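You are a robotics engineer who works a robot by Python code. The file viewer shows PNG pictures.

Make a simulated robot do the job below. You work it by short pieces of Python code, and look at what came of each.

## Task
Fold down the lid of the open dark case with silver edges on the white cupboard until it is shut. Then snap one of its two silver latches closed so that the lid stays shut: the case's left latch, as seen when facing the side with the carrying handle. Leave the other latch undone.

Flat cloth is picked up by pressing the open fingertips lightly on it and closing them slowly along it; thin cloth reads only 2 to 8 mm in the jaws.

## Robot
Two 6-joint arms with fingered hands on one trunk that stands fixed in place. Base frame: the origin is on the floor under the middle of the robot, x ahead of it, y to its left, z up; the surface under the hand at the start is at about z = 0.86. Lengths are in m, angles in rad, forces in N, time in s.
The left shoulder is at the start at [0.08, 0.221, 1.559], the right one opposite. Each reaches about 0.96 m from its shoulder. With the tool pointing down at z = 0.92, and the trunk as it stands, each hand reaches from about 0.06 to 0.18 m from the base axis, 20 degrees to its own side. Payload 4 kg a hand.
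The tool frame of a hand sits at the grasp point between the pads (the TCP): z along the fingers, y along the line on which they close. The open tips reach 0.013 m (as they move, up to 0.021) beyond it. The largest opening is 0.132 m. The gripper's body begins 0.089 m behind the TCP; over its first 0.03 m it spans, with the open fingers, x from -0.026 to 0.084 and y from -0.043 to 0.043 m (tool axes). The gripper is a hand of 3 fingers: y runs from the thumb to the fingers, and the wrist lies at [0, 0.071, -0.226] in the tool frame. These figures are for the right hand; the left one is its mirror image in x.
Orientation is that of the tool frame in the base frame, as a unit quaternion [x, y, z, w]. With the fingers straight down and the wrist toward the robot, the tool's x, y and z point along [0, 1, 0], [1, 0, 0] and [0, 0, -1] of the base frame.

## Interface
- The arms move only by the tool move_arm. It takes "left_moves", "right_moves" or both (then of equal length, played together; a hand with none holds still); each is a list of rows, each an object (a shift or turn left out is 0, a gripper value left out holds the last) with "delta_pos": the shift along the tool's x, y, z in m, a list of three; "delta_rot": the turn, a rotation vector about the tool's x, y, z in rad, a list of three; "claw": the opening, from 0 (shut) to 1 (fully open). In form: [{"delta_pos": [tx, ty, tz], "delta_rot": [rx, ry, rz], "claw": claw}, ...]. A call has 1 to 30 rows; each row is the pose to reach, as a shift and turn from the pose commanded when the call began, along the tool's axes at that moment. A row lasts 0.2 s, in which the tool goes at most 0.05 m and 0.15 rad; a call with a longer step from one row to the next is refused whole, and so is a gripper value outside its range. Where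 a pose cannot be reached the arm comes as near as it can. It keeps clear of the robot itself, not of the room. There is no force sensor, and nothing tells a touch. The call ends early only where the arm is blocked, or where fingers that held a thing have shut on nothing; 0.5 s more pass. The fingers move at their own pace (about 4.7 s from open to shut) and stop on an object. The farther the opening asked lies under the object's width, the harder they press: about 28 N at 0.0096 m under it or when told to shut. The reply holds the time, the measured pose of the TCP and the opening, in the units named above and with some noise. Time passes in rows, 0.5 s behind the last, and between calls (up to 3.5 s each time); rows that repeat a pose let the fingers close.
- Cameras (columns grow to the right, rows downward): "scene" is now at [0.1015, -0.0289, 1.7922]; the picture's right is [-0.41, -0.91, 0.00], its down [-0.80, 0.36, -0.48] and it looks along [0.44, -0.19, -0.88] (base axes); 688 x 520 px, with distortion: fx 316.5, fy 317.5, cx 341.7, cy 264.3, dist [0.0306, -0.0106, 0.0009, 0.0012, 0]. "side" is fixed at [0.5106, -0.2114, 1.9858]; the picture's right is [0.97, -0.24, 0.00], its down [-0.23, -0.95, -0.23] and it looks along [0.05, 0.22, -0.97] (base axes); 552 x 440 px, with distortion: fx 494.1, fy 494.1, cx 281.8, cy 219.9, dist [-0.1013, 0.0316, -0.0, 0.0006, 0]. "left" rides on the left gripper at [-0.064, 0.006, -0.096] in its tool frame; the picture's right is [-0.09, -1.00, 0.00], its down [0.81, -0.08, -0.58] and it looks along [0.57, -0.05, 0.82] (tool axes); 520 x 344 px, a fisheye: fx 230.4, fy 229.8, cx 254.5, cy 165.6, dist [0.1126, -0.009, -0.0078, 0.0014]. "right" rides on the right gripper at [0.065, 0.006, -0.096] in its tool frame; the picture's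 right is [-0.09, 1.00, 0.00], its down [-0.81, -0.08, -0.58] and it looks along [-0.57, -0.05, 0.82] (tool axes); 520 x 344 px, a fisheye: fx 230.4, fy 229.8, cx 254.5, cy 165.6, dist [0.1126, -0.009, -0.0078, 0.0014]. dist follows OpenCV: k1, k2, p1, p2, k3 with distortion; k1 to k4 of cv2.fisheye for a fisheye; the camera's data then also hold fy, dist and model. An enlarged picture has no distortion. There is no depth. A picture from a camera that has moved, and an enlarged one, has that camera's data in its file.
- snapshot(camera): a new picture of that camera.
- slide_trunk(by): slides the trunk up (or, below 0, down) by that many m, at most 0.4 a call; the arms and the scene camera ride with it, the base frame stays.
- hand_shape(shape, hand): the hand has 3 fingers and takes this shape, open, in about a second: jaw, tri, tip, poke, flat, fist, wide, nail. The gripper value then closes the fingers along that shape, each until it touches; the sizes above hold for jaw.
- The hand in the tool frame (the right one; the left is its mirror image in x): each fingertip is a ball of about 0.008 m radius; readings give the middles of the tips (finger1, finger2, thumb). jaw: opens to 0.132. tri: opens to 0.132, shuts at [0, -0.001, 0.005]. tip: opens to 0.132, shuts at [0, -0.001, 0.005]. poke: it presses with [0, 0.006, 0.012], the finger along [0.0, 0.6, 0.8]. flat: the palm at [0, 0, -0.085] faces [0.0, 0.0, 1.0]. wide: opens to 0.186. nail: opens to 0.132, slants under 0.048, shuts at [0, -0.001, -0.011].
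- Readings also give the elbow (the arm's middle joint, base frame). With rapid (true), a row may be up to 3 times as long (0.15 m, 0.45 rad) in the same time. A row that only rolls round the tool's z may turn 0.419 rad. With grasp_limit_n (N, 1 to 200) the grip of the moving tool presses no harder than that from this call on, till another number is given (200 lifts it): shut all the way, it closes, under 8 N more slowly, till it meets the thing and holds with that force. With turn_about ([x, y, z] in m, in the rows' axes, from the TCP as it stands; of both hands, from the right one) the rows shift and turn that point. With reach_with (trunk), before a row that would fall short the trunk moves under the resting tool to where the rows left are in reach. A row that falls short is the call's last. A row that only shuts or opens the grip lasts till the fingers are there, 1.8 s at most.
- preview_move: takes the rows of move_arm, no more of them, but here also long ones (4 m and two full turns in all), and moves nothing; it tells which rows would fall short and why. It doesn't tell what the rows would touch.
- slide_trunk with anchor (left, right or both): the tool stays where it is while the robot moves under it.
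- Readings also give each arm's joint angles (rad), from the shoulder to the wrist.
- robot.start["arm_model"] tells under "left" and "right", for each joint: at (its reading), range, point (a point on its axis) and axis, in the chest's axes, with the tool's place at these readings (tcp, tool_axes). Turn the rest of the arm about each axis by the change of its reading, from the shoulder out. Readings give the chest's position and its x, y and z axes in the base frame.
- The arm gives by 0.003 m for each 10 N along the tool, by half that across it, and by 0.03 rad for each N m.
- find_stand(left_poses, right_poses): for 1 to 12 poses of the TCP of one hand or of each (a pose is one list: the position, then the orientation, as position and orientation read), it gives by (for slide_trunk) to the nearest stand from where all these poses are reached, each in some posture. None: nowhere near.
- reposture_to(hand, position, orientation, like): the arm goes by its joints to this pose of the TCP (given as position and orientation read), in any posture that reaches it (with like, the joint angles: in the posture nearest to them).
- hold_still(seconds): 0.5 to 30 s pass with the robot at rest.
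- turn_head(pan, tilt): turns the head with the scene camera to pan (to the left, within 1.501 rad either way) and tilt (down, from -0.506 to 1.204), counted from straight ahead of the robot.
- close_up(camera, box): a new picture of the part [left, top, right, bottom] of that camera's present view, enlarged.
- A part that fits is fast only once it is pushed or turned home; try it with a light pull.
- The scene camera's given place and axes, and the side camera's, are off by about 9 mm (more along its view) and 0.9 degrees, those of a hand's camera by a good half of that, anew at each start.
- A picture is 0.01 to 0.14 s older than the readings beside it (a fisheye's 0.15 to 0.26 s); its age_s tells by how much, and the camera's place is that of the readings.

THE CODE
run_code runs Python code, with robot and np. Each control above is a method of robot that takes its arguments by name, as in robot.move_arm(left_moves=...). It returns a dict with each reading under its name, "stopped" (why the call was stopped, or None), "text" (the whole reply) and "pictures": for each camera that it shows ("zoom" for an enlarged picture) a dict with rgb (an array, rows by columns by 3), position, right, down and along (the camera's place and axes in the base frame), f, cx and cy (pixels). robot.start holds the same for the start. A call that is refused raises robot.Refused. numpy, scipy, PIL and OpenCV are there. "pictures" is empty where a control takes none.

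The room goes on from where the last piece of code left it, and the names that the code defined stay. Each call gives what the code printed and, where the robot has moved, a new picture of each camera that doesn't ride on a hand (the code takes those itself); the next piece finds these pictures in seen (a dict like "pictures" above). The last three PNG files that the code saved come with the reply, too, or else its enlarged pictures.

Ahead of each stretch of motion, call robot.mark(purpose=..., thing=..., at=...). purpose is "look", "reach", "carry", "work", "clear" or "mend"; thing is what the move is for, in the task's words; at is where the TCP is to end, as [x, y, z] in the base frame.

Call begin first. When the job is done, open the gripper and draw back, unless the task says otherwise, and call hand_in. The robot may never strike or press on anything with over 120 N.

Request:
begin()

```text
The code runs in /workdir/runs/start0.
clock: 0.0
left_position: [0.5995, 0.2203, 0.942]
left_orientation: [0.707, 0.707, -0.001, 0.0]
left_finger_gap: 0.1318
left_shape: jaw
left_fingertips: [[-0.012, 0.074, 0.0053], [0.0124, 0.0741, 0.0046], [0.0, -0.0751, 0.0046]]
left_joint angles: [0.0, 0.677, 0.0, 0.648, 0.0, -2.019, 0.0]
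left_elbow: [0.3437, 0.2233, 1.2918]
right_position: [0.6014, -0.2204, 0.9425]
right_orientation: [0.707, 0.707, -0.001, -0.001]
right_finger_gap: 0.1319
right_shape: jaw
right_fingertips: [[0.0125, 0.0741, 0.0047], [-0.0121, 0.0745, 0.0042], [-0.0003, -0.075, 0.0042]]
right_joint angles: [0.0, 0.677, 0.0, 0.648, 0.0, -2.021, 0.0]
right_elbow: [0.3452, -0.2198, 1.2897]
trunk travel left (down, up): [-0.811, 0.029]
chest position: [0.0057, -0.0005, 1.5581]
chest axes: [[1.0, 0.0, -0.0036], [0.0, 1.0, 0.0], [0.0036, 0.0, 1.0]]
head pan, tilt: [-0.417, 1.07]
at 0 s; pictures: scene, side
```

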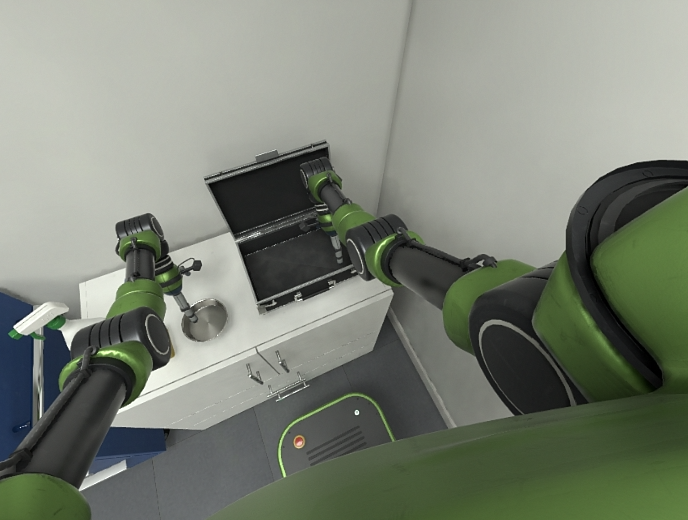

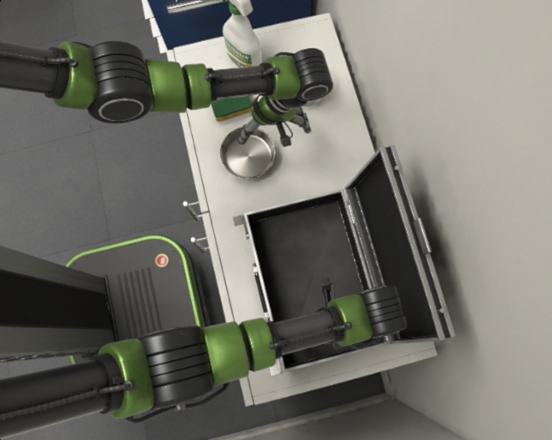

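```python
import numpy as np, cv2
from PIL import Image
print(robot.start.keys())
print(robot.start['arm_model'])
for k,v in robot.start['pictures'].items():
    print(k,{a:b for a,b in v.items() if a!='rgb'})
a=robot.close_up(camera='scene',box=[190,130,390,330])
b=robot.close_up(camera='side',box=[210,120,470,390])
print(a['text'],b['text'])
Image.fromarray(a['pictures']['zoom']['rgb']).save('a.png')
Image.fromarray(b['pictures']['zoom']['rgb']).save('b.png')
r=robot.snapshot(camera='right')
print(r['pictures'].keys())
Image.fromarray(r['pictures']['right']['rgb']).save('c.png')
```

```text
dict_keys(['stopped', 'text', 'clock', 'left_position', 'left_orientation', 'left_finger_gap', 'left_shape', 'left_fingertips', 'left_joint angles', 'left_elbow', 'right_position', 'right_orientation', 'right_finger_gap', 'right_shape', 'right_fingertips', 'right_joint angles', 'right_elbow', 'trunk travel left (down, up)', 'chest position', 'chest axes', 'head pan, tilt', 'pictures', 'arm_model'])
{'left': {'at': [0.0, 0.67736, 0.0, 0.64682, -0.00017, -2.01987, -0.00017], 'range': [[-1.8675, 1.8675], [-1.15192, 2.16421], [0.0, 0.0], [0.03491, 2.56563], [-2.86234, 2.86234], [-2.00713, 2.00713], [-3.00197, 3.00197]], 'point': [[0.074, 0.2208, 0.104], [0.0744, 0.2208, 0.0004], [0.1452, 0.2208, -0.087], [0.34, 0.2208, -0.267], [0.4371, 0.2208, -0.3302], [0.6628, 0.2208, -0.3862], [0.6181, 0.2208, -0.4401]], 'axis': [[-0.0036, 0.0, 1.0], [-0.0001, -1.0, 0.0], [0.0, 0.0, 0.0], [-0.0001, -1.0, 0.0], [-0.9706, 0.0001, 0.2406], [-0.0001, -1.0, -0.0001], [0.6382, -0.0002, 0.7699]], 'slides': [False, False, False, False, False, False, False], 'tcp': [0.5935, 0.2208, -0.6122], 'tool_axes': [[0.0002, 1.0, 0.0], [1.0, -0.0002, 0.006], [0.006, 0.0, -1.0]]}, 'right': {'at': [0.0, 0.67754, 0.0, 0.64822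, 0.0, -2.02144, 0.0], 'range': [[-1.8675, 1.8675], [-1.15192, 2.16421], [0.0, 0.0], [0.03491, 2.56563], [-2.86234, 2.86234], [-2.00713, 2.00713], [-3.00197, 3.00197]], 'point': [[0.074, -0.2208, 0.104], [0.0744, -0.2208, 0.0004], [0.1452, -0.2208, -0.087], [0.34, -0.2208, -0.267], [0.4372, -0.2208, -0.33], [0.663, -0.2208, -0.3856], [0.6183, -0.2208, -0.4395]], 'axis': [[0.0036, 0.0, -1.0], [0.0, -1.0, 0.0], [0.0, 0.0, 0.0], [0.0, -1.0, 0.0], [0.971, 0.0, -0.2392], [0.0, -1.0, 0.0001], [-0.6382, 0.0, -0.7698]], 'slides': [False, False, False, False, False, False, False], 'tcp': [0.5937, -0.2209, -0.6117], 'tool_axes': [[0.0001, 1.0, -0.0001], [1.0, -0.0001, 0.0059], [0.0059, -0.0001, -1.0]]}}
scene {'position': array([ 0.1015, -0.0289,  1.7922]), 'right': array([-0.4058, -0.914 ,  0.0014]), 'down': array([-0.8035,  0.356 , -0.4771]), 'along': array([ 0.4355, -0.1948, -0.8789]), 'f': 316.5, 'cx': 341.7, 'cy': 264.3, 'fy': 317.5, 'dist': array([ 0.0306, -0.0106,  0.0009,  0.0012,  0.    ]), 'model': 'radial', 'age_s': 0.031}
right {'position': array([ 0.6055, -0.156 ,  1.0375]), 'right': array([ 9.956e-01, -9.420e-02,  5.000e-04]), 'down': array([-0.0774, -0.815 ,  0.5742]), 'along': array([-0.0537, -0.5717, -0.8187]), 'f': 230.4, 'cx': 254.5, 'cy': 165.6, 'fy': 229.8, 'dist': array([ 0.1126, -0.009 , -0.0078,  0.0014]), 'model': 'fisheye', 'age_s': 0.245}
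left {'position': array([0.6056, 0.1582, 1.038 ]), 'right': array([-0.9958, -0.0918,  0.001 ]), 'down': array([-0.0746,  0.8143,  0.5756]), 'along': array([-0.0536,  0.5731, -0.8178]), 'f': 230.4, 'cx': 254.5, 'cy': 165.6, 'fy': 229.8, 'dist': array([ 0.1126, -0.009 , -0.0078,  0.0014]), 'model': 'fisheye', 'age_s': 0.201}
side {'position': array([ 0.5106, -0.2114,  1.9858]), 'right': array([ 0.9714, -0.2375,  0.    ]), 'down': array([-0.2314, -0.9463, -0.2258]), 'along': array([ 0.0536,  0.2194, -0.9742]), 'f': 494.1, 'cx': 281.8, 'cy': 219.9, 'fy': 494.1, 'dist': array([-0.1013,  0.0316, -0.    ,  0.0006,  0.    ]), 'model': 'radial', 'age_s': 0.018}
2.60 times; it has an f, cx and cy of its own 1.60 times; it has an f, cx and cy of its own
dict_keys(['right'])
at 0 s; pictures: a.png, b.png, c.png
```

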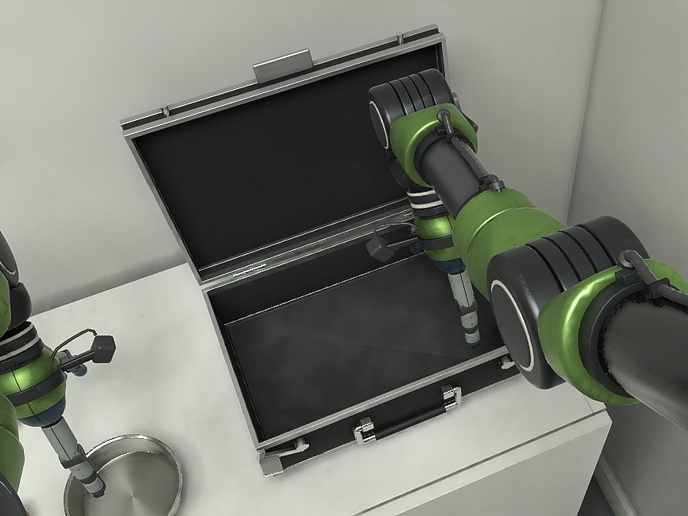

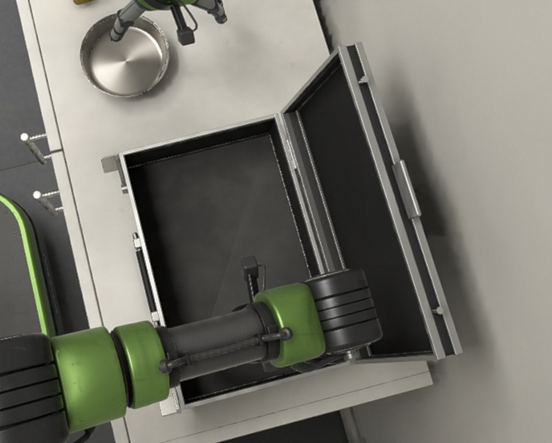

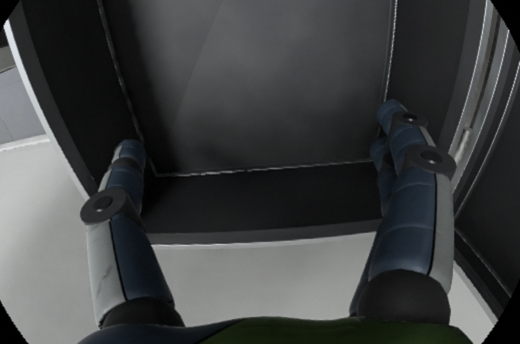

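```python
Z={}
def zoom(cam,box,name):
    r=robot.close_up(camera=cam,box=box)
    p=r['pictures']['zoom']; Z[name]=p
    Image.fromarray(p['rgb']).save(name+'.png')
    print(name,p['rgb'].shape,{a:b for a,b in p.items() if a!='rgb'})
    return p
Z['a']=a['pictures']['zoom'];Z['b']=b['pictures']['zoom']
zoom('scene',[245,285,305,330],'c')
zoom('side',[215,195,285,251],'d')
zoom('scene',[198,145,288,213],'e')
```

```text
c (516, 688, 3) {'position': array([ 0.1015, -0.0289,  1.7922]), 'right': array([-0.4058, -0.914 ,  0.0014]), 'down': array([-0.8035,  0.356 , -0.4771]), 'along': array([ 0.4355, -0.1948, -0.8789]), 'f': 3637.9, 'cx': 1109.2, 'cy': -235.6, 'age_s': 0.031}
d (443, 552, 3) {'position': array([ 0.5106, -0.2114,  1.9858]), 'right': array([ 0.9714, -0.2375,  0.    ]), 'down': array([-0.2314, -0.9463, -0.2258]), 'along': array([ 0.0536,  0.2194, -0.9742]), 'f': 3889.2, 'cx': 526.8, 'cy': 197.0, 'age_s': 0.018}
e (516, 688, 3) {'position': array([ 0.1015, -0.0289,  1.7922]), 'right': array([-0.4058, -0.914 ,  0.0014]), 'down': array([-0.8035,  0.356 , -0.4771]), 'along': array([ 0.4355, -0.1948, -0.8789]), 'f': 2416.2, 'cx': 1094.6, 'cy': 904.6, 'age_s': 0.031}
at 0 s; pictures: c.png, d.png, e.png
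```

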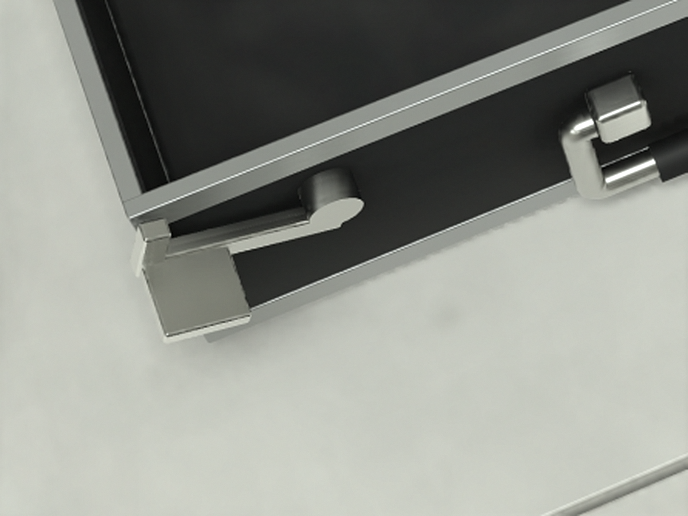

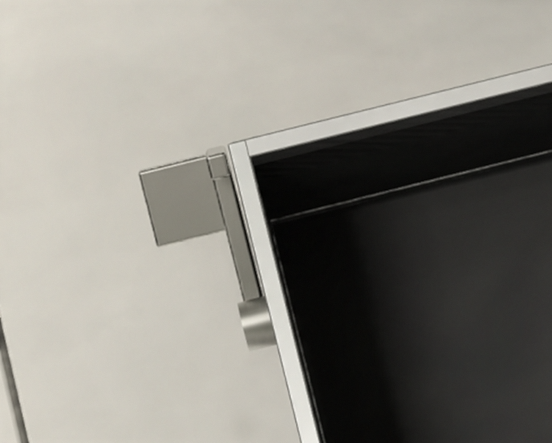

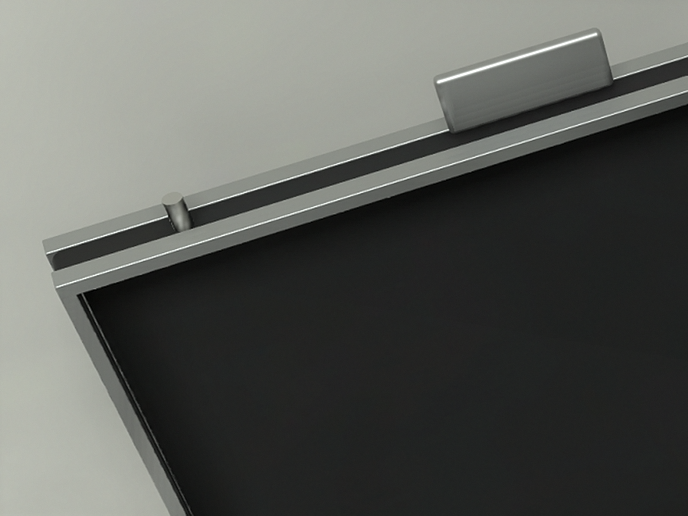

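```python
zoom('side',[360,135,450,207],'f')
zoom('side',[385,200,465,264],'g')
zoom('side',[400,285,480,349],'h')
```

```text
f (443, 552, 3) {'position': array([ 0.5106, -0.2114,  1.9858]), 'right': array([ 0.9714, -0.2375,  0.    ]), 'down': array([-0.2314, -0.9463, -0.2258]), 'along': array([ 0.0536,  0.2194, -0.9742]), 'f': 2958.7, 'cx': -469.5, 'cy': 517.7, 'age_s': 0.018}
g (443, 552, 3) {'position': array([ 0.5106, -0.2114,  1.9858]), 'right': array([ 0.9714, -0.2375,  0.    ]), 'down': array([-0.2314, -0.9463, -0.2258]), 'along': array([ 0.0536,  0.2194, -0.9742]), 'f': 3321.9, 'cx': -696.9, 'cy': 138.8, 'age_s': 0.018}
h (443, 552, 3) {'position': array([ 0.5106, -0.2114,  1.9858]), 'right': array([ 0.9714, -0.2375,  0.    ]), 'down': array([-0.2314, -0.9463, -0.2258]), 'along': array([ 0.0536,  0.2194, -0.9742]), 'f': 3267.1, 'cx': -787.3, 'cy': -431.8, 'age_s': 0.018}
at 0 s; pictures: f.png, g.png, h.png
```

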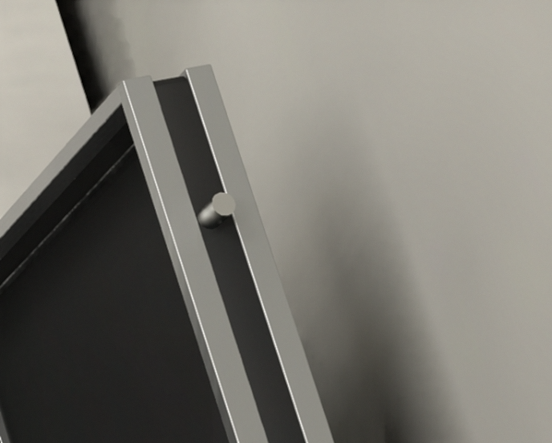

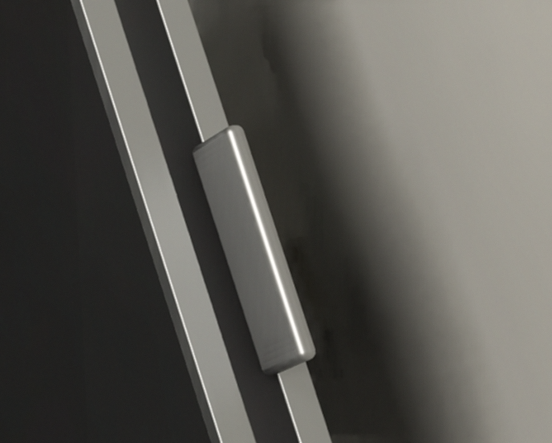

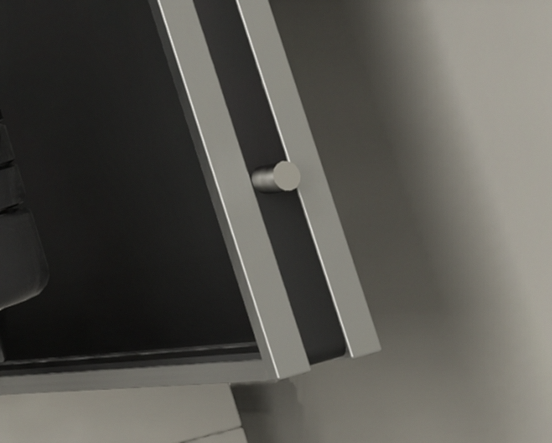

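```python
zoom('scene',[285,130,355,183],'i')
zoom('scene',[215,210,285,263],'j')
zoom('side',[315,165,395,229],'k')
```

```text
i (516, 688, 3) {'position': array([ 0.1015, -0.0289,  1.7922]), 'right': array([-0.4058, -0.914 ,  0.0014]), 'down': array([-0.8035,  0.356 , -0.4771]), 'along': array([ 0.4355, -0.1948, -0.8789]), 'f': 3114.0, 'cx': 557.1, 'cy': 1311.7, 'age_s': 0.031}
j (516, 688, 3) {'position': array([ 0.1015, -0.0289,  1.7922]), 'right': array([-0.4058, -0.914 ,  0.0014]), 'down': array([-0.8035,  0.356 , -0.4771]), 'along': array([ 0.4355, -0.1948, -0.8789]), 'f': 3095.0, 'cx': 1238.5, 'cy': 528.5, 'age_s': 0.031}
k (443, 552, 3) {'position': array([ 0.5106, -0.2114,  1.9858]), 'right': array([ 0.9714, -0.2375,  0.    ]), 'down': array([-0.2314, -0.9463, -0.2258]), 'along': array([ 0.0536,  0.2194, -0.9742]), 'f': 3378.7, 'cx': -226.9, 'cy': 378.9, 'age_s': 0.018}
at 0 s; pictures: i.png, j.png, k.png
```

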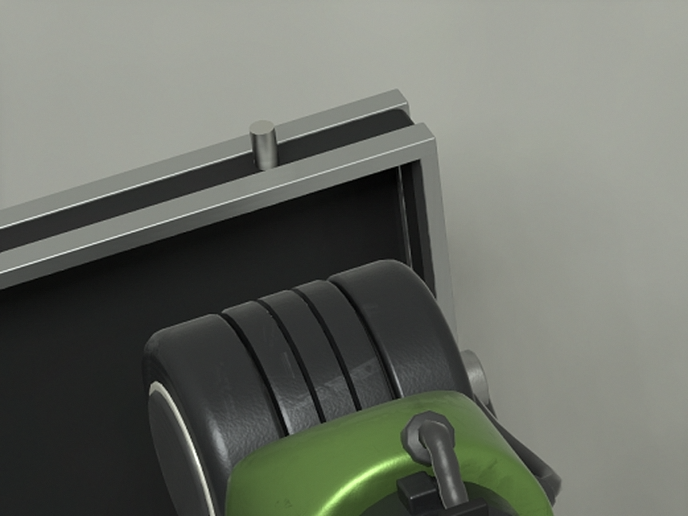

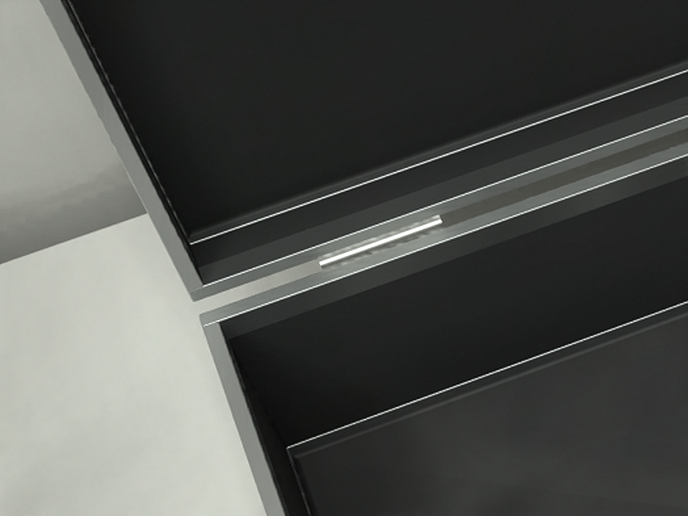

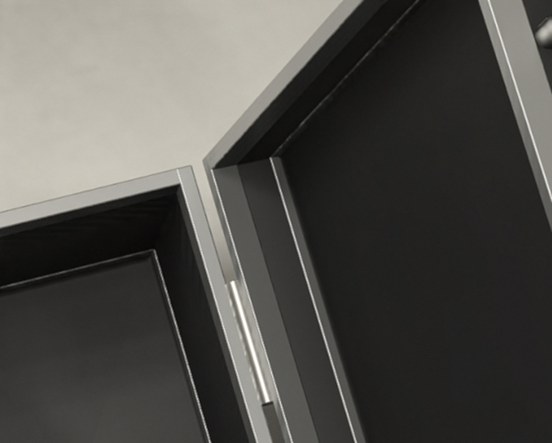

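```python
def ray(p,u,v):
    if p.get('model')=='fisheye':
        K=np.array([[p['f'],0,p['cx']],[0,p['fy'],p['cy']],[0,0,1]])
        x,y=cv2.fisheye.undistortPoints(np.array([[[u,v]]],float),K,np.array(p['dist'],float))[0,0]
    elif p.get('model')=='radial':
        K=np.array([[p['f'],0,p['cx']],[0,p['fy'],p['cy']],[0,0,1]])
        x,y=cv2.undistortPoints(np.array([[[u,v]]],float),K,np.array(p['dist'],float))[0,0]
    else:
        x=(u-p['cx'])/p['f'];y=(v-p['cy'])/p['f']
    d=np.array(p['along'])+x*np.array(p['right'])+y*np.array(p['down'])
    return np.array(p['position']),d/np.linalg.norm(d)
def tri(*obs):
    A=np.zeros((3,3));B=np.zeros(3);rs=[]
    for n,u,v in obs:
        o,d=ray(Z[n] if isinstance(n,str) else n,u,v);M=np.eye(3)-np.outer(d,d);A+=M;B+=M@o;rs.append((o,M))
    P=np.linalg.solve(A,B)
    return P,[round(float(np.linalg.norm(M@(P-o))),4) for o,M in rs]
np.set_printoptions(precision=4,suppress=True)
pts={
'baseFL':[('c',128,214),('d',229,143)],
'baseBL':[('j',200,314),('k',191,166)],
'hingeL1':[('j',320,264),('k',232,282)],
'hingeL2':[('j',441,220),('k',266,403)],
'lidFL_in':[('e',54,287),('f',123,82)],
'lidFL_out':[('e',43,240),('f',210,65)],
'pinL':[('e',173,199),('f',224,204)],
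'pinR':[('i',262,127),('h',287,176)],
'lidFR_in':[('i',435,138),('h',278,378)],
'lidFR_out':[('i',398,89),('h',381,350)],
'tabL':[('e',436,77),('g',236,126)],
'tabR':[('e',600,30),('g',310,360)],
'thumbFL':[('c',165,336),('d',139,172)],
'thumbFR':[('c',250,315),('d',158,246)],
'pivot':[('c',337,212),('d',243,326)],
}
P={}
for k,v in pts.items():
    P[k],e=tri(*v);print(k,P[k],e)
zoom('scene',[160,245,240,335],'l')
zoom('side',[225,85,325,165],'m')
zoom('scene',[290,200,380,310],'n')
```

```text
baseFL [0.4927 0.0535 0.967 ] [0.0019, 0.0019]
baseBL [0.7104 0.0544 0.9697] [0.0016, 0.0016]
hingeL1 [0.7127 0.0148 0.9708] [0.0015, 0.0015]
hingeL2 [ 0.7123 -0.0251  0.9722] [0.0015, 0.0015]
lidFL_in [0.7507 0.0549 1.1879] [0.0023, 0.0023]
lidFL_out [0.7776 0.0547 1.1839] [0.0019, 0.0019]
pinL [0.7655 0.0098 1.1956] [0.0016, 0.0016]
pinR [ 0.7673 -0.2377  1.1962] [0.0007, 0.0007]
lidFR_in [ 0.7532 -0.2827  1.188 ] [0.0005, 0.0005]
lidFR_out [ 0.7805 -0.2827  1.1835] [0.0005, 0.0005]
tabL [ 0.7731 -0.0852  1.2063] [0.0011, 0.0011]
tabR [ 0.7737 -0.1436  1.2049] [0.0013, 0.0013]
thumbFL [0.4667 0.056  0.9498] [0.002, 0.002]
thumbFR [0.4669 0.0362 0.9419] [0.0019, 0.0019]
pivot [0.4845 0.0087 0.9411] [0.0016, 0.0016]
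l (516, 688, 3) {'position': array([ 0.1015, -0.0289,  1.7922]), 'right': array([-0.4058, -0.914 ,  0.0014]), 'down': array([-0.8035,  0.356 , -0.4771]), 'along': array([ 0.4355, -0.1948, -0.8789]), 'f': 1826.3, 'cx': 1156.9, 'cy': 111.0, 'age_s': 0.031}
m (443, 552, 3) {'position': array([ 0.5106, -0.2114,  1.9858]), 'right': array([ 0.9714, -0.2375,  0.    ]), 'down': array([-0.2314, -0.9463, -0.2258]), 'along': array([ 0.0536,  0.2194, -0.9742]), 'f': 2696.5, 'cx': 313.8, 'cy': 742.8, 'age_s': 0.018}
n (516, 688, 3) {'position': array([ 0.1015, -0.0289,  1.7922]), 'right': array([-0.4058, -0.914 ,  0.0014]), 'down': array([-0.8035,  0.356 , -0.4771]), 'along': array([ 0.4355, -0.1948, -0.8789]), 'f': 1490.6, 'cx': 375.6, 'cy': 301.5, 'age_s': 0.031}
at 0 s; pictures: l.png, m.png, n.png
```

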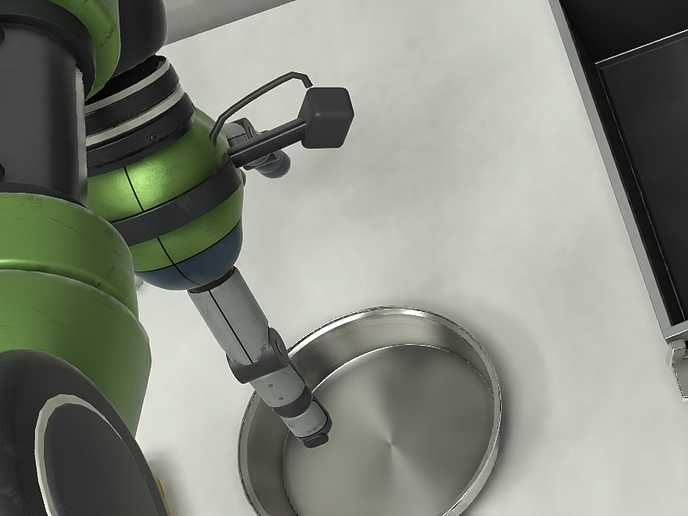

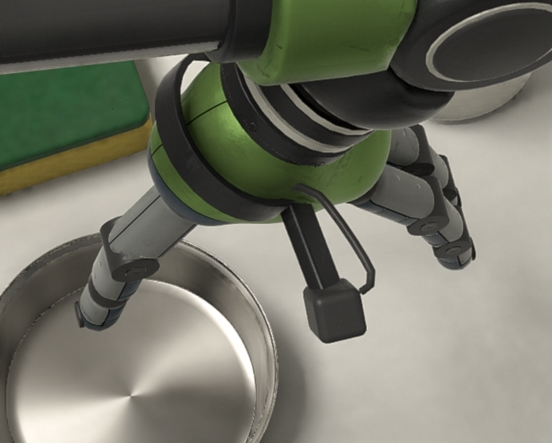

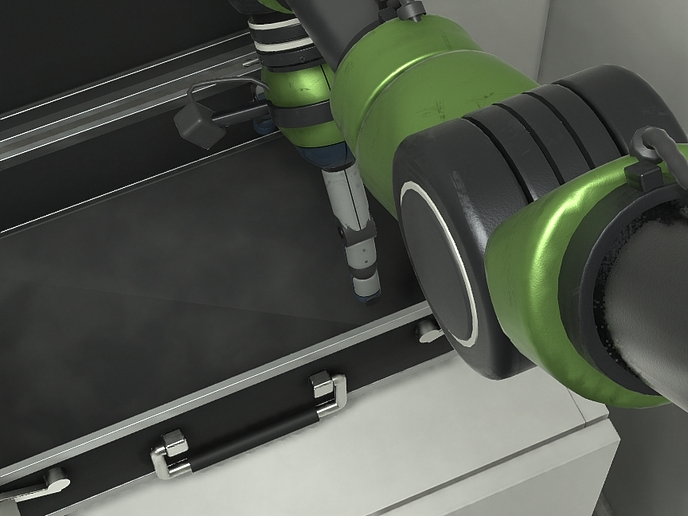

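```python
from scipy.spatial.transform import Rotation as Rot
def proj(p,X):
    d=np.array(X)-p['position'];c=np.array([d@p['right'],d@p['down'],d@p['along']])
    if p.get('model') in('fisheye','radial'):
        K=np.array([[p['f'],0,p['cx']],[0,p['fy'],p['cy']],[0,0,1]])
        if p['model']=='fisheye': return cv2.fisheye.projectPoints(c.reshape(1,1,3),np.zeros(3),np.zeros(3),K,np.array(p['dist'],float))[0].ravel()
        return cv2.projectPoints(c.reshape(1,1,3),np.zeros(3),np.zeros(3),K,np.array(p['dist'],float))[0].ravel()
    return np.array([p['cx']+p['f']*c[0]/c[2],p['cy']+p['f']*c[1]/c[2]])
def tips(r,h):
    R=Rot.from_quat(r[h+'_orientation']);return np.array(r[h+'_position'])+R.apply(np.array(r[h+'_fingertips']))
S=robot.start
TL=tips(S,'left');TR=tips(S,'right');print(TL,TR)
print(tri(('l',313,430),('m',97,314)),tri(('l',276,162),('m',456,252)))
for n in 'lm':
    print(n,[proj(Z[n],t) for t in TL])
print('n',[proj(Z['n'],t) for t in TR])
print('cam L',tri(('l',328,117),('m',335,311)))
print('cam R',tri(('n',199,124),('b',250,268)))
r=robot.snapshot(camera='left');Z['L0']=r['pictures']['left']
r=robot.snapshot(camera='right');Z['R0']=r['pictures']['right']
Image.fromarray(Z['L0']['rgb']).resize((1040,688),Image.BICUBIC).save('L0.png')
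Image.fromarray(Z['R0']['rgb']).resize((1040,688),Image.BICUBIC).save('R0.png')
zoom('side',[250,300,390,412],'o')
```

```text
[[0.6735 0.2083 0.9366]
 [0.6736 0.2327 0.9373]
 [0.5244 0.2203 0.9375]] [[ 0.6755 -0.2079  0.9376]
 [ 0.6759 -0.2325  0.9381]
 [ 0.5264 -0.2207  0.9385]]
(array([0.5249, 0.223 , 0.9453]), [0.0029, 0.0029]) (array([0.6739, 0.2105, 0.9516]), [0.0016, 0.0016])
l [array([296.0227, 174.2031]), array([248.2524, 190.4959]), array([331.9722, 433.69  ])]
m [array([454.4128, 267.4813]), array([440.2019, 213.8358]), array([ 98.582 , 320.2301])]
n [array([274.1398, 132.8827]), array([306.5602, 120.2674]), array([378.1903, 297.8464])]
cam L (array([0.6071, 0.151 , 1.0691]), [0.0016, 0.0016])
cam R (array([ 0.6109, -0.1436,  1.0683]), [0.0013, 0.0013])
o (443, 552, 3) {'position': array([ 0.5106, -0.2114,  1.9858]), 'right': array([ 0.9714, -0.2375,  0.    ]), 'down': array([-0.2314, -0.9463, -0.2258]), 'along': array([ 0.0536,  0.2194, -0.9742]), 'f': 1894.1, 'cx': 126.4, 'cy': -308.3, 'age_s': 0.018}
at 0 s; pictures: L0.png, R0.png, o.png
```

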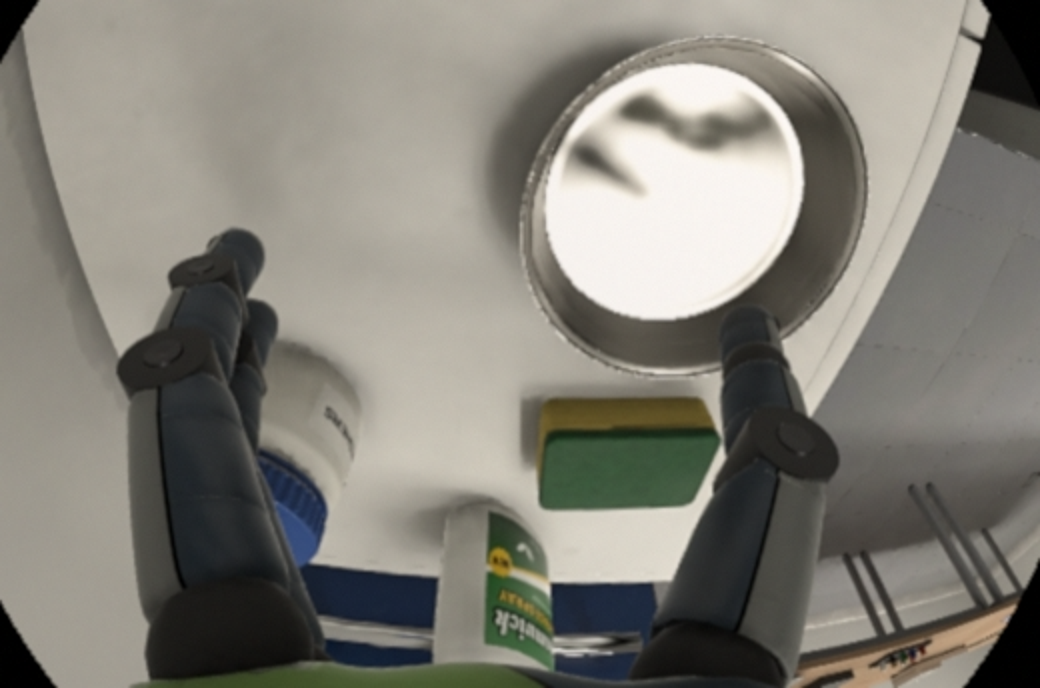

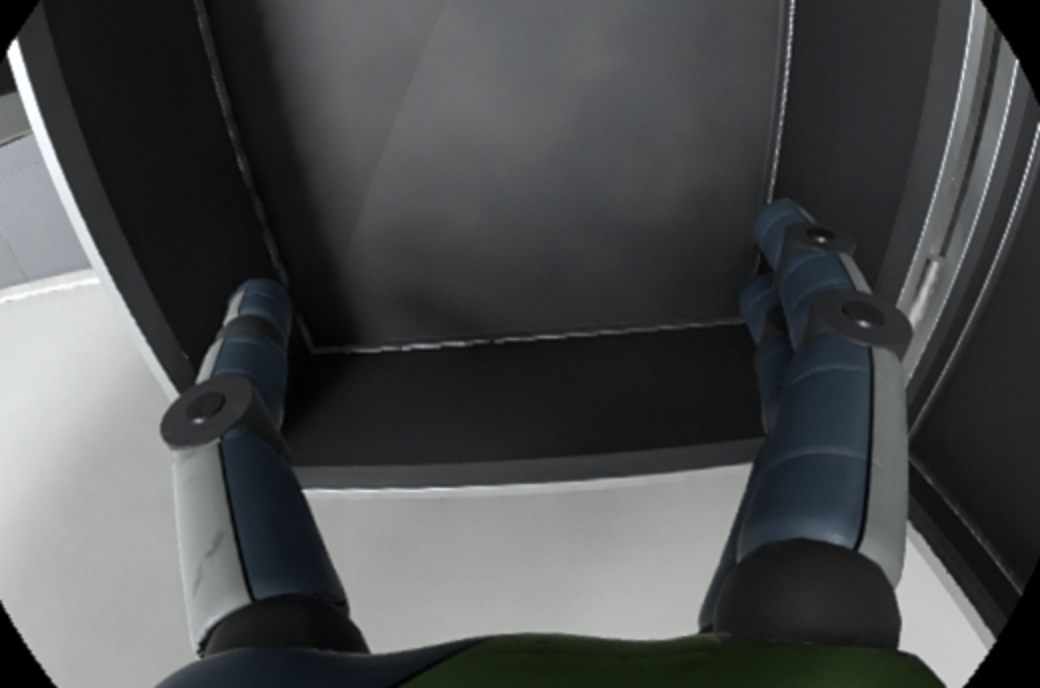

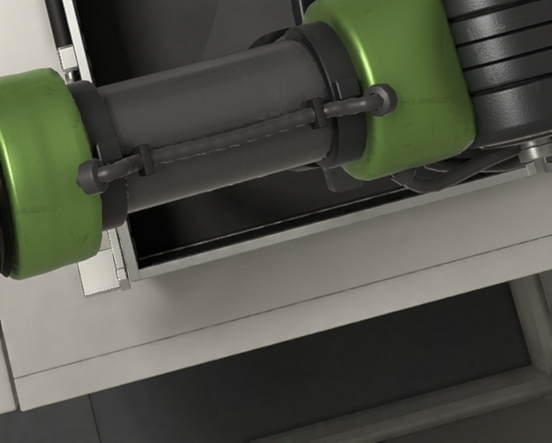

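```python
zoom('side',[330,320,480,440],'p')
zoom('scene',[330,0,530,260],'q')
zoom('side',[130,0,400,216],'r')
```

```text
p (443, 552, 3) {'position': array([ 0.5106, -0.2114,  1.9858]), 'right': array([ 0.9714, -0.2375,  0.    ]), 'down': array([-0.2314, -0.9463, -0.2258]), 'along': array([ 0.0536,  0.2194, -0.9742]), 'f': 1720.9, 'cx': -165.5, 'cy': -350.6, 'age_s': 0.018}
q (516, 688, 3) {'position': array([ 0.1015, -0.0289,  1.7922]), 'right': array([-0.4058, -0.914 ,  0.0014]), 'down': array([-0.8035,  0.356 , -0.4771]), 'along': array([ 0.4355, -0.1948, -0.8789]), 'f': 638.7, 'cx': 167.9, 'cy': 524.5, 'age_s': 0.031}
r (443, 552, 3) {'position': array([ 0.5106, -0.2114,  1.9858]), 'right': array([ 0.9714, -0.2375,  0.    ]), 'down': array([-0.2314, -0.9463, -0.2258]), 'along': array([ 0.0536,  0.2194, -0.9742]), 'f': 982.8, 'cx': 311.0, 'cy': 450.4, 'age_s': 0.018}
at 0 s; pictures: p.png, q.png, r.png
```

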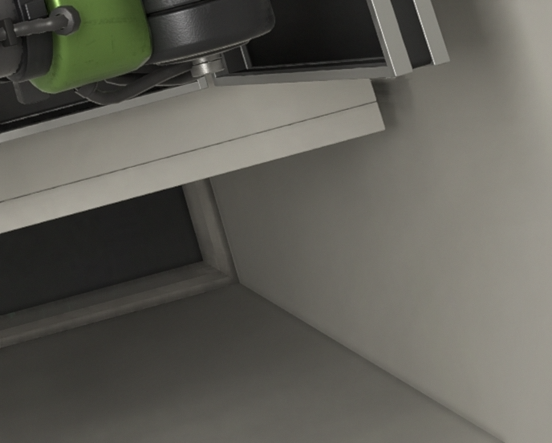

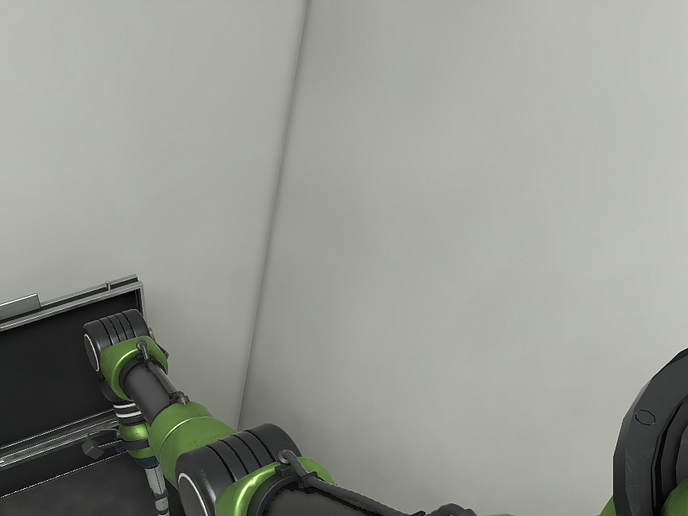

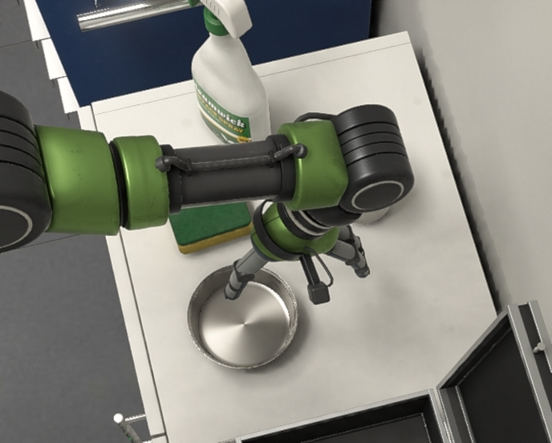

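```python
zoom('scene',[0,230,220,430],'s')
zoom('side',[225,245,305,325],'t')
zoom('scene',[280,265,360,325],'u')
```

```text
s (516, 688, 3) {'position': array([ 0.1015, -0.0289,  1.7922]), 'right': array([-0.4058, -0.914 ,  0.0014]), 'down': array([-0.8035,  0.356 , -0.4771]), 'along': array([ 0.4355, -0.1948, -0.8789]), 'f': 827.1, 'cx': 909.3, 'cy': 89.2, 'age_s': 0.031}
t (443, 552, 3) {'position': array([ 0.5106, -0.2114,  1.9858]), 'right': array([ 0.9714, -0.2375,  0.    ]), 'down': array([-0.2314, -0.9463, -0.2258]), 'along': array([ 0.0536,  0.2194, -0.9742]), 'f': 2713.7, 'cx': 368.9, 'cy': -137.8, 'age_s': 0.018}
u (516, 688, 3) {'position': array([ 0.1015, -0.0289,  1.7922]), 'right': array([-0.4058, -0.914 ,  0.0014]), 'down': array([-0.8035,  0.356 , -0.4771]), 'along': array([ 0.4355, -0.1948, -0.8789]), 'f': 2722.0, 'cx': 530.6, 'cy': -5.0, 'age_s': 0.031}
at 0 s; pictures: s.png, t.png, u.png
```

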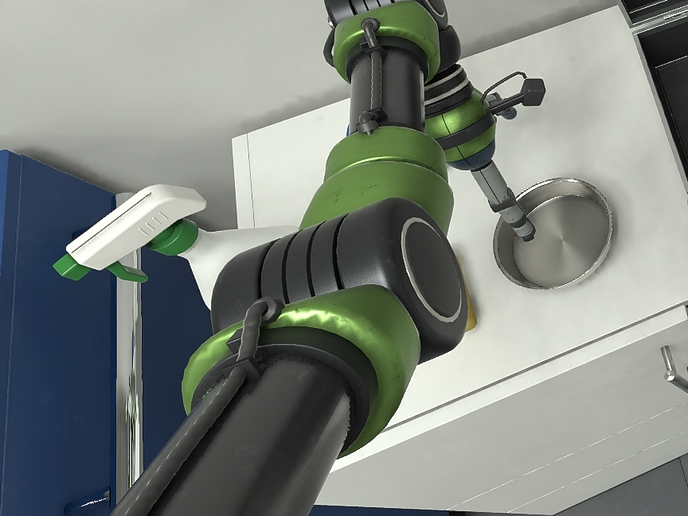

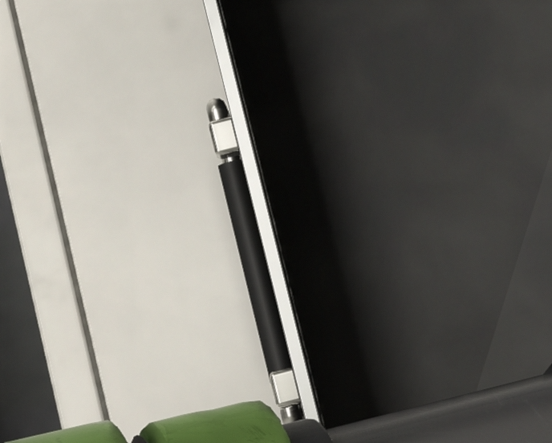

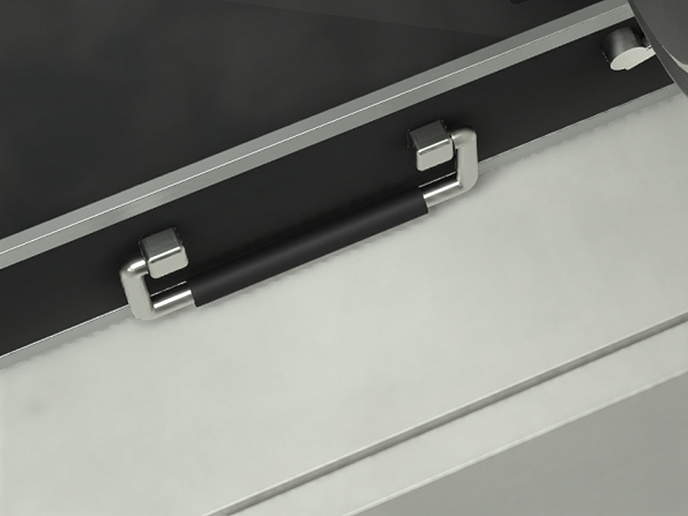

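```python
from scipy.optimize import least_squares
def camof(n):
    p=Z[n]
    if 'cam' in p: return p['cam']
    if p['position'][2]>1.9: return 'side'
    if p['position'][2]>1.5: return 'scene'
    return 'right' if n[0]=='R' else 'left'
def corr(p,c):
    B=np.array([p['right'],p['down'],p['along']]).T
    q=dict(p);q['position']=p['position']+B@c[:3]
    B2=B@Rot.from_rotvec(c[3:]).as_matrix()
    q['right'],q['down'],q['along']=B2.T;return q
# case params: x0,y0 (front-left rim corner), zr, yaw, D, W, ang, T(lid thick), gap
def model(m):
    x0,y0,zr,yaw,D,W,ang,T,g,zt=m
    R=Rot.from_euler('z',yaw).as_matrix();O=np.array([x0,y0,zr])
    w=lambda a,b,c:O+R@np.array([a,b,c])
    u=np.array([-np.cos(ang),0,np.sin(ang)]);n=np.array([np.sin(ang),0,np.cos(ang)])
    l=lambda r,b,t:O+R@(np.array([D+g,b,0])+r*u+t*n)
    return dict(baseFL=w(0,0,0),baseBL=w(D,0,0),baseFR=w(0,-W,0),lidFL_in=l(D+g,0,0),lidFL_out=l(D+g,0,T),lidFR_in=l(D+g,-W,0),lidFR_out=l(D+g,-W,T),botFL=w(0,0,zt-zr))
obs=dict(pts)
obs['baseFR']=[('o',134,282)]
obs['botFL']=[('c',210,342)]
obs['cupBL']=[('s',231,138),('r',407,31)]
obs['panC']=[('l',392,444),('m',131,396)]
obs['inBL']=[('j',288,448),('k',155,250)]
known={'tl':(TL[2],[('l',314,430),('m',98,314),('L0',750/2,335/2)]),'f1':(TL[0],[('l',275,162),('m',455,252),('L0',237/2,257/2)]),'tr':(TR[2],[('n',366,290),('R0',262/2,307/2)]),'fr':(TR[0],[('n',265,123),('R0',781/2,226/2)])}
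free=[k for k in obs if k not in model(np.ones(10))]
cams=['scene','side','right','left']
def unpack(x):
    return {c:x[6*i:6*i+6] for i,c in enumerate(cams)},x[24:34],x[34],{k:x[35+3*i:38+3*i] for i,k in enumerate(free)}
def rr(C,n,u,v,X):
    o,d=ray(corr(Z[n],C[camof(n)]),u,v);e=X-o;return e-d*(e@d)
def res(x):
    C,m,dc,F=unpack(x);M=model(m);M.update(F);r=[]
    for c in cams:
        s=1 if c in('scene','side') else .55
        r+=list(C[c][:3]/(np.array([.005,.005,.008])*s))+list(C[c][3:]/(.009*s))
    for k,v in obs.items():
        for n,u,vv in v: r+=list(rr(C,n,u,vv,M[k])/.0005)
    for k,(X,v) in known.items():
        for n,u,vv in v: r+=list(rr(C,n,u,vv,X)/.0013)
    for cn,v in (('L0',[('l',328,117),('m',335,311)]),('R0',[('n',199,124),('b',250,268)])):
        X=Z[cn]['position']-dc*Z[cn]['along']
        for n,u,vv in v: r+=list(rr(C,n,u,vv,X)/.003)
    # right rim inner top edge seen by hand camera
    Rz=Rot.from_euler('z',m[3]).as_matrix()
    for u,vv in((310,487),(520,485),(750,463)):
        o,d=ray(corr(Z['R0'],C['right']),u/2,vv/2);nn=np.cross(d,Rz[:,0]);nn/=np.linalg.norm(nn)
        r.append(((M['baseFR']+0.005*Rz[:,1]-o)@nn)/.001)
    return np.array(r)
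x0=np.r_[np.zeros(24),[.492,.053,.96,0,.218,.337,1.745,.027,.002,.87],.018,np.concatenate([tri(*obs[k])[0] for k in free])]
sol=least_squares(res,x0);C,m,dc,F=unpack(sol.x)
print(sol.cost,C,m,dc,np.degrees(m[6]));print(sol.fun[-3:])
cov=np.linalg.inv(sol.jac.T@sol.jac);print(np.sqrt(np.diag(cov))[24:34])
for k,v in {**model(m),**F}.items():print(k,v)
def cz(n):return corr(Z[n],C[camof(n)])
def onplane(n,u,v,ax,val):
    o,d=ray(cz(n),u,v);return o+d*(val-o[ax])/d[ax]
# room corner
A=[];Bv=[]
for n,u,v in(('q',307,10),('q',241,420),('p',240,283),('p',495,436)):
    o,d=ray(cz(n),u,v);nn=np.array([-d[1],d[0]]);nn/=np.linalg.norm(nn);A.append(nn);Bv.append(nn@o[:2])
print('corner',np.linalg.lstsq(np.array(A),np.array(Bv),rcond=None)[:2])
print('cup BR',onplane('p',385,129,2,m[9]),'front',onplane('t',30,290,2,m[9]))
```

```text
20.302999047143707 {'scene': array([ 0.0027,  0.0012,  0.0079, -0.005 ,  0.0034,  0.001 ]), 'side': array([-0.0015,  0.0015,  0.0031, -0.0027,  0.0003,  0.0079]), 'right': array([ 0.0008,  0.0077, -0.0054, -0.0036, -0.0002, -0.0026]), 'left': array([ 0.002 , -0.002 , -0.0069,  0.0009,  0.0011, -0.0001])} [0.4907 0.0506 0.9563 0.0025 0.2193 0.3394 1.7395 0.0278 0.0035 0.8637] 0.01893036355644511 99.66590119219155
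[ 0.886  -0.1888 -0.2246]
[0.0008 0.0006 0.0016 0.0027 0.0009 0.0013 0.0084 0.0005 0.001  0.0023]
baseFL [0.4907 0.0506 0.9563]
baseBL [0.71   0.0512 0.9563]
baseFR [ 0.4916 -0.2888  0.9563]
lidFL_in [0.7509 0.0513 1.1759]
lidFL_out [0.7783 0.0513 1.1713]
lidFR_in [ 0.7518 -0.2881  1.1759]
lidFR_out [ 0.7792 -0.2881  1.1713]
botFL [0.4907 0.0506 0.8637]
hingeL1 [0.7118 0.011  0.9577]
hingeL2 [ 0.7111 -0.0291  0.9593]
pinL [0.7658 0.0061 1.1834]
pinR [ 0.7661 -0.2428  1.1842]
tabL [ 0.7729 -0.0894  1.1941]
tabR [ 0.7732 -0.1481  1.1927]
thumbFL [0.4641 0.0531 0.9407]
thumbFR [0.4642 0.0333 0.9329]
pivot [0.4817 0.0056 0.932 ]
cupBL [0.8271 0.5467 0.8634]
panC [0.5303 0.2044 0.8727]
inBL [0.7061 0.0462 0.8742]
corner (array([ 0.8703, -0.5648]), array([0.]))
cup BR [ 0.8289 -0.3465  0.8637] front [ 0.392  -0.1027  0.8637]
at 0 s; pictures: none, as the robot has not moved
```

```python
AM=robot.start['arm_model']
chest=np.array(S['chest position']);CA=np.array(S['chest axes']).T
def fk(h,q,dz=0,all=False):
    a=AM[h];R=np.eye(3);t=np.zeros(3);ps=[]
    for i in range(7):
        p=np.array(a['point'][i]);ax=np.array(a['axis'][i]);ps.append(R@p+t)
        if np.linalg.norm(ax)<.5:continue
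        Ri=Rot.from_rotvec(ax/np.linalg.norm(ax)*(q[i]-a['at'][i])).as_matrix()
        t=t+R@(p-Ri@p);R=R@Ri
    W=lambda v:chest+[0,0,dz]+CA@v
    pos=W(R@np.array(a['tcp'])+t);Rt=CA@R@np.array(a['tool_axes']).T
    if all:return pos,Rot.from_matrix(Rt),[W(p) for p in ps]
    return pos,Rot.from_matrix(Rt)
idx=[0,1,3,4,5,6]
def ik(h,pos,R,q0,dz=0):
    def f(x):
        q=np.zeros(7);q[idx]=x;p,r=fk(h,q,dz);return np.r_[p-pos,.2*(r*R.inv()).as_rotvec()]
    s=least_squares(f,np.array(q0,float)[idx]);q=np.zeros(7);q[idx]=s.x
    rg=np.array(AM[h]['range']);mg=np.minimum(q-rg[:,0],rg[:,1]-q)[idx].min()
    return q,np.linalg.norm(s.fun),mg
print(fk('right',S['right_joint angles'])[0],fk('right',S['right_joint angles'])[1].as_quat())
H=np.array([.7139,-.119,.9563])
def lidpt(a,r,t):
    a=np.radians(a);return H+r*np.array([-np.cos(a),0,np.sin(a)])+t*np.array([np.sin(a),0,np.cos(a)])
def Rhand(phi,flip):
    f=np.radians(phi);z=np.array([np.sin(f),0,-np.cos(f)]);y=np.array([np.cos(f),0,np.sin(f)])*(-1 if flip else 1)
    return Rot.from_matrix(np.array([np.cross(y,z),y,z]).T)
for flip,q0 in((0,S['right_joint angles']),(1,[0,1,0,.6,0,-1.1,3]),(1,[0,1,0,.6,0,-1.1,-3])):
    q=q0;print('flip',flip)
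    for a in range(100,-1,-10):
        qq,e,mg=ik('right',lidpt(a,.241,.0185),Rhand(90-a,flip),q)
        if e<1e-3:q=qq
        print(a,qq,round(e,4),round(mg,2),fk('right',qq,all=True)[2][3],fk('right',qq,all=True)[2][5])
```

```text
[ 0.5969 -0.2214  0.9439] [0.7071 0.7071 0.0007 0.0007]
flip 0
100 [-0.1261  1.2894  0.      0.2113  0.1219 -2.108   0.157 ] 0.0674 -0.1 [ 0.4479 -0.1747  1.4905] [ 0.7837 -0.1321  1.4288]
90 [-0.1406  1.2883  0.      0.2113  0.1082 -2.1367  0.168 ] 0.014 -0.13 [ 0.4471 -0.1693  1.4902] [ 0.7822 -0.1219  1.428 ]
80 [-0.1585  0.8852  0.      1.0341  0.1216 -2.4337  0.23  ] 0.0 -0.43 [ 0.3905 -0.1717  1.3502] [ 0.7206 -0.1189  1.4314]
70 [-0.1815  0.6423  0.      1.4726  0.0977 -2.4563  0.2463] 0.0 -0.45 [ 0.3309 -0.1753  1.2807] [ 0.638  -0.1189  1.4253]
60 [-0.2112  0.429   0.      1.7758  0.0524 -2.3746  0.2457] 0.0 -0.37 [ 0.2664 -0.1814  1.233 ] [ 0.5577 -0.1189  1.405 ]
50 [-0.2493  0.2134  0.      1.989  -0.     -2.2022  0.2492] 0.0 -0.2 [ 0.193  -0.1925  1.1998] [ 0.4822 -0.1189  1.3711]
40 [-0.2978 -0.007   0.      2.1123 -0.0546 -1.9376  0.2738] 0.0 0.07 [ 0.1139 -0.2109  1.183 ] [ 0.4137 -0.1189  1.3246]
30 [-0.3573 -0.2104  0.      2.136  -0.1199 -1.5966  0.3342] 0.0 0.41 [ 0.0415 -0.2357  1.1836] [ 0.3543 -0.1189  1.2668]
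20 [-0.4258 -0.3589  0.      2.0572 -0.2215 -1.2221  0.451 ] 0.0 0.51 [-0.0075 -0.261   1.1938] [ 0.3058 -0.1189  1.1997]
10 [-0.4949 -0.4251  0.      1.8841 -0.4123 -0.8662  0.668 ] 0.0 0.68 [-0.0256 -0.2783  1.201 ] [ 0.2698 -0.1189  1.1251]
0 [-0.5496 -0.4032  0.      1.6237 -0.8119 -0.5841  1.0966] 0.0 0.75 [-0.0156 -0.2799  1.1984] [ 0.2472 -0.1189  1.0454]
flip 1
100 [-0.1528  0.969   0.      0.8515 -0.079  -1.3026  3.2951] 0.0 -0.29 [ 0.4068 -0.171   1.3772] [ 0.7436 -0.1191  1.425 ]
90 [-0.1739  0.7007  0.      1.3584 -0.1138 -1.3696  3.2981] 0.0 -0.3 [ 0.3468 -0.1744  1.2961] [ 0.6618 -0.1191  1.423 ]
80 [-0.2011  0.4853  0.      1.6881 -0.1588 -1.3139  3.3125] 0.0 -0.31 [ 0.2844 -0.1797  1.2443] [ 0.5815 -0.1191  1.4069]
70 [-0.2359  0.2737  0.      1.9228 -0.2216 -1.1705  3.3487] 0.0 -0.35 [ 0.2142 -0.1891  1.2075] [ 0.5053 -0.1191  1.377 ]
60 [-0.2801  0.057   0.      2.0701 -0.3264 -0.9443  3.4356] 0.0 -0.43 [ 0.1371 -0.2049  1.186 ] [ 0.4354 -0.1191  1.3344]
50 [-0.3347 -0.1501  0.      2.1217 -0.5541 -0.6621  3.6559] 0.0 -0.65 [ 0.0626 -0.2274  1.1818] [ 0.374  -0.1191  1.2803]
40 [-0.3984 -0.3138  0.      2.0722 -1.1538 -0.4382  4.2575] 0.0 -1.26 [ 0.0067 -0.2522  1.1899] [ 0.3229 -0.1191  1.2164]
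30 [-0.4652 -0.4028  0.      1.9269 -2.0229 -0.5134  5.1341] 0.0 -2.13 [-0.02   -0.2716  1.1984] [ 0.2837 -0.1191  1.1445]
20 [-0.5226 -0.4057  0.      1.694  -2.4403 -0.8139  5.5632] 0.0 -2.56 [-0.0179 -0.2777  1.1987] [ 0.2575 -0.1191  1.0669]
10 [-0.5541 -0.3216  0.      1.3666 -2.6249 -1.1745  5.7672] 0.0 -2.77 [ 0.0099 -0.2647  1.1905] [ 0.2452 -0.1191  0.986 ]
0 [-0.5489 -0.1218  0.      0.8663 -2.7302 -1.6008  5.9217] 0.0 -2.92 [ 0.0734 -0.2254  1.1814] [ 0.2472 -0.1191  0.9042]
flip 1
100 [-0.1528  0.969   0.      0.8515 -0.079  -1.3026 -2.9881] 0.0 0.01 [ 0.4068 -0.171   1.3772] [ 0.7436 -0.1191  1.425 ]
90 [-0.1739  0.7007  0.      1.3584 -0.1138 -1.3696 -2.985 ] 0.0 0.02 [ 0.3468 -0.1744  1.2961] [ 0.6618 -0.1191  1.423 ]
80 [-0.2011  0.4853  0.      1.6881 -0.1588 -1.3139 -2.9707] 0.0 0.03 [ 0.2844 -0.1797  1.2443] [ 0.5815 -0.1191  1.4069]
70 [-0.2359  0.2737  0.      1.9228 -0.2216 -1.1705 -2.9345] 0.0 0.07 [ 0.2142 -0.1891  1.2075] [ 0.5053 -0.1191  1.377 ]
60 [-0.2801  0.057   0.      2.0701 -0.3264 -0.9443 -2.8476] 0.0 0.15 [ 0.1371 -0.2049  1.186 ] [ 0.4354 -0.1191  1.3344]
50 [-0.3347 -0.1501  0.      2.1217 -0.5541 -0.6621 -2.6273] 0.0 0.37 [ 0.0626 -0.2274  1.1818] [ 0.374  -0.1191  1.2803]
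40 [-0.3984 -0.3138  0.      2.0722 -1.1538 -0.4382 -2.0257] 0.0 0.49 [ 0.0067 -0.2522  1.1899] [ 0.3229 -0.1191  1.2164]
30 [-0.4652 -0.4028  0.      1.9269 -2.0229 -0.5134 -1.1491] 0.0 0.64 [-0.02   -0.2716  1.1984] [ 0.2837 -0.1191  1.1445]
20 [-0.5226 -0.4057  0.      1.694  -2.4403 -0.8139 -0.72  ] 0.0 0.42 [-0.0179 -0.2777  1.1987] [ 0.2575 -0.1191  1.0669]
10 [-0.5541 -0.3216  0.      1.3666 -2.6249 -1.1745 -0.516 ] 0.0 0.24 [ 0.0099 -0.2647  1.1905] [ 0.2452 -0.1191  0.986 ]
0 [-0.5489 -0.1218  0.      0.8663 -2.7302 -1.6008 -0.3615] 0.0 0.13 [ 0.0734 -0.2254  1.1814] [ 0.2472 -0.1191  0.9042]
at 0 s; pictures: none, as the robot has not moved
```

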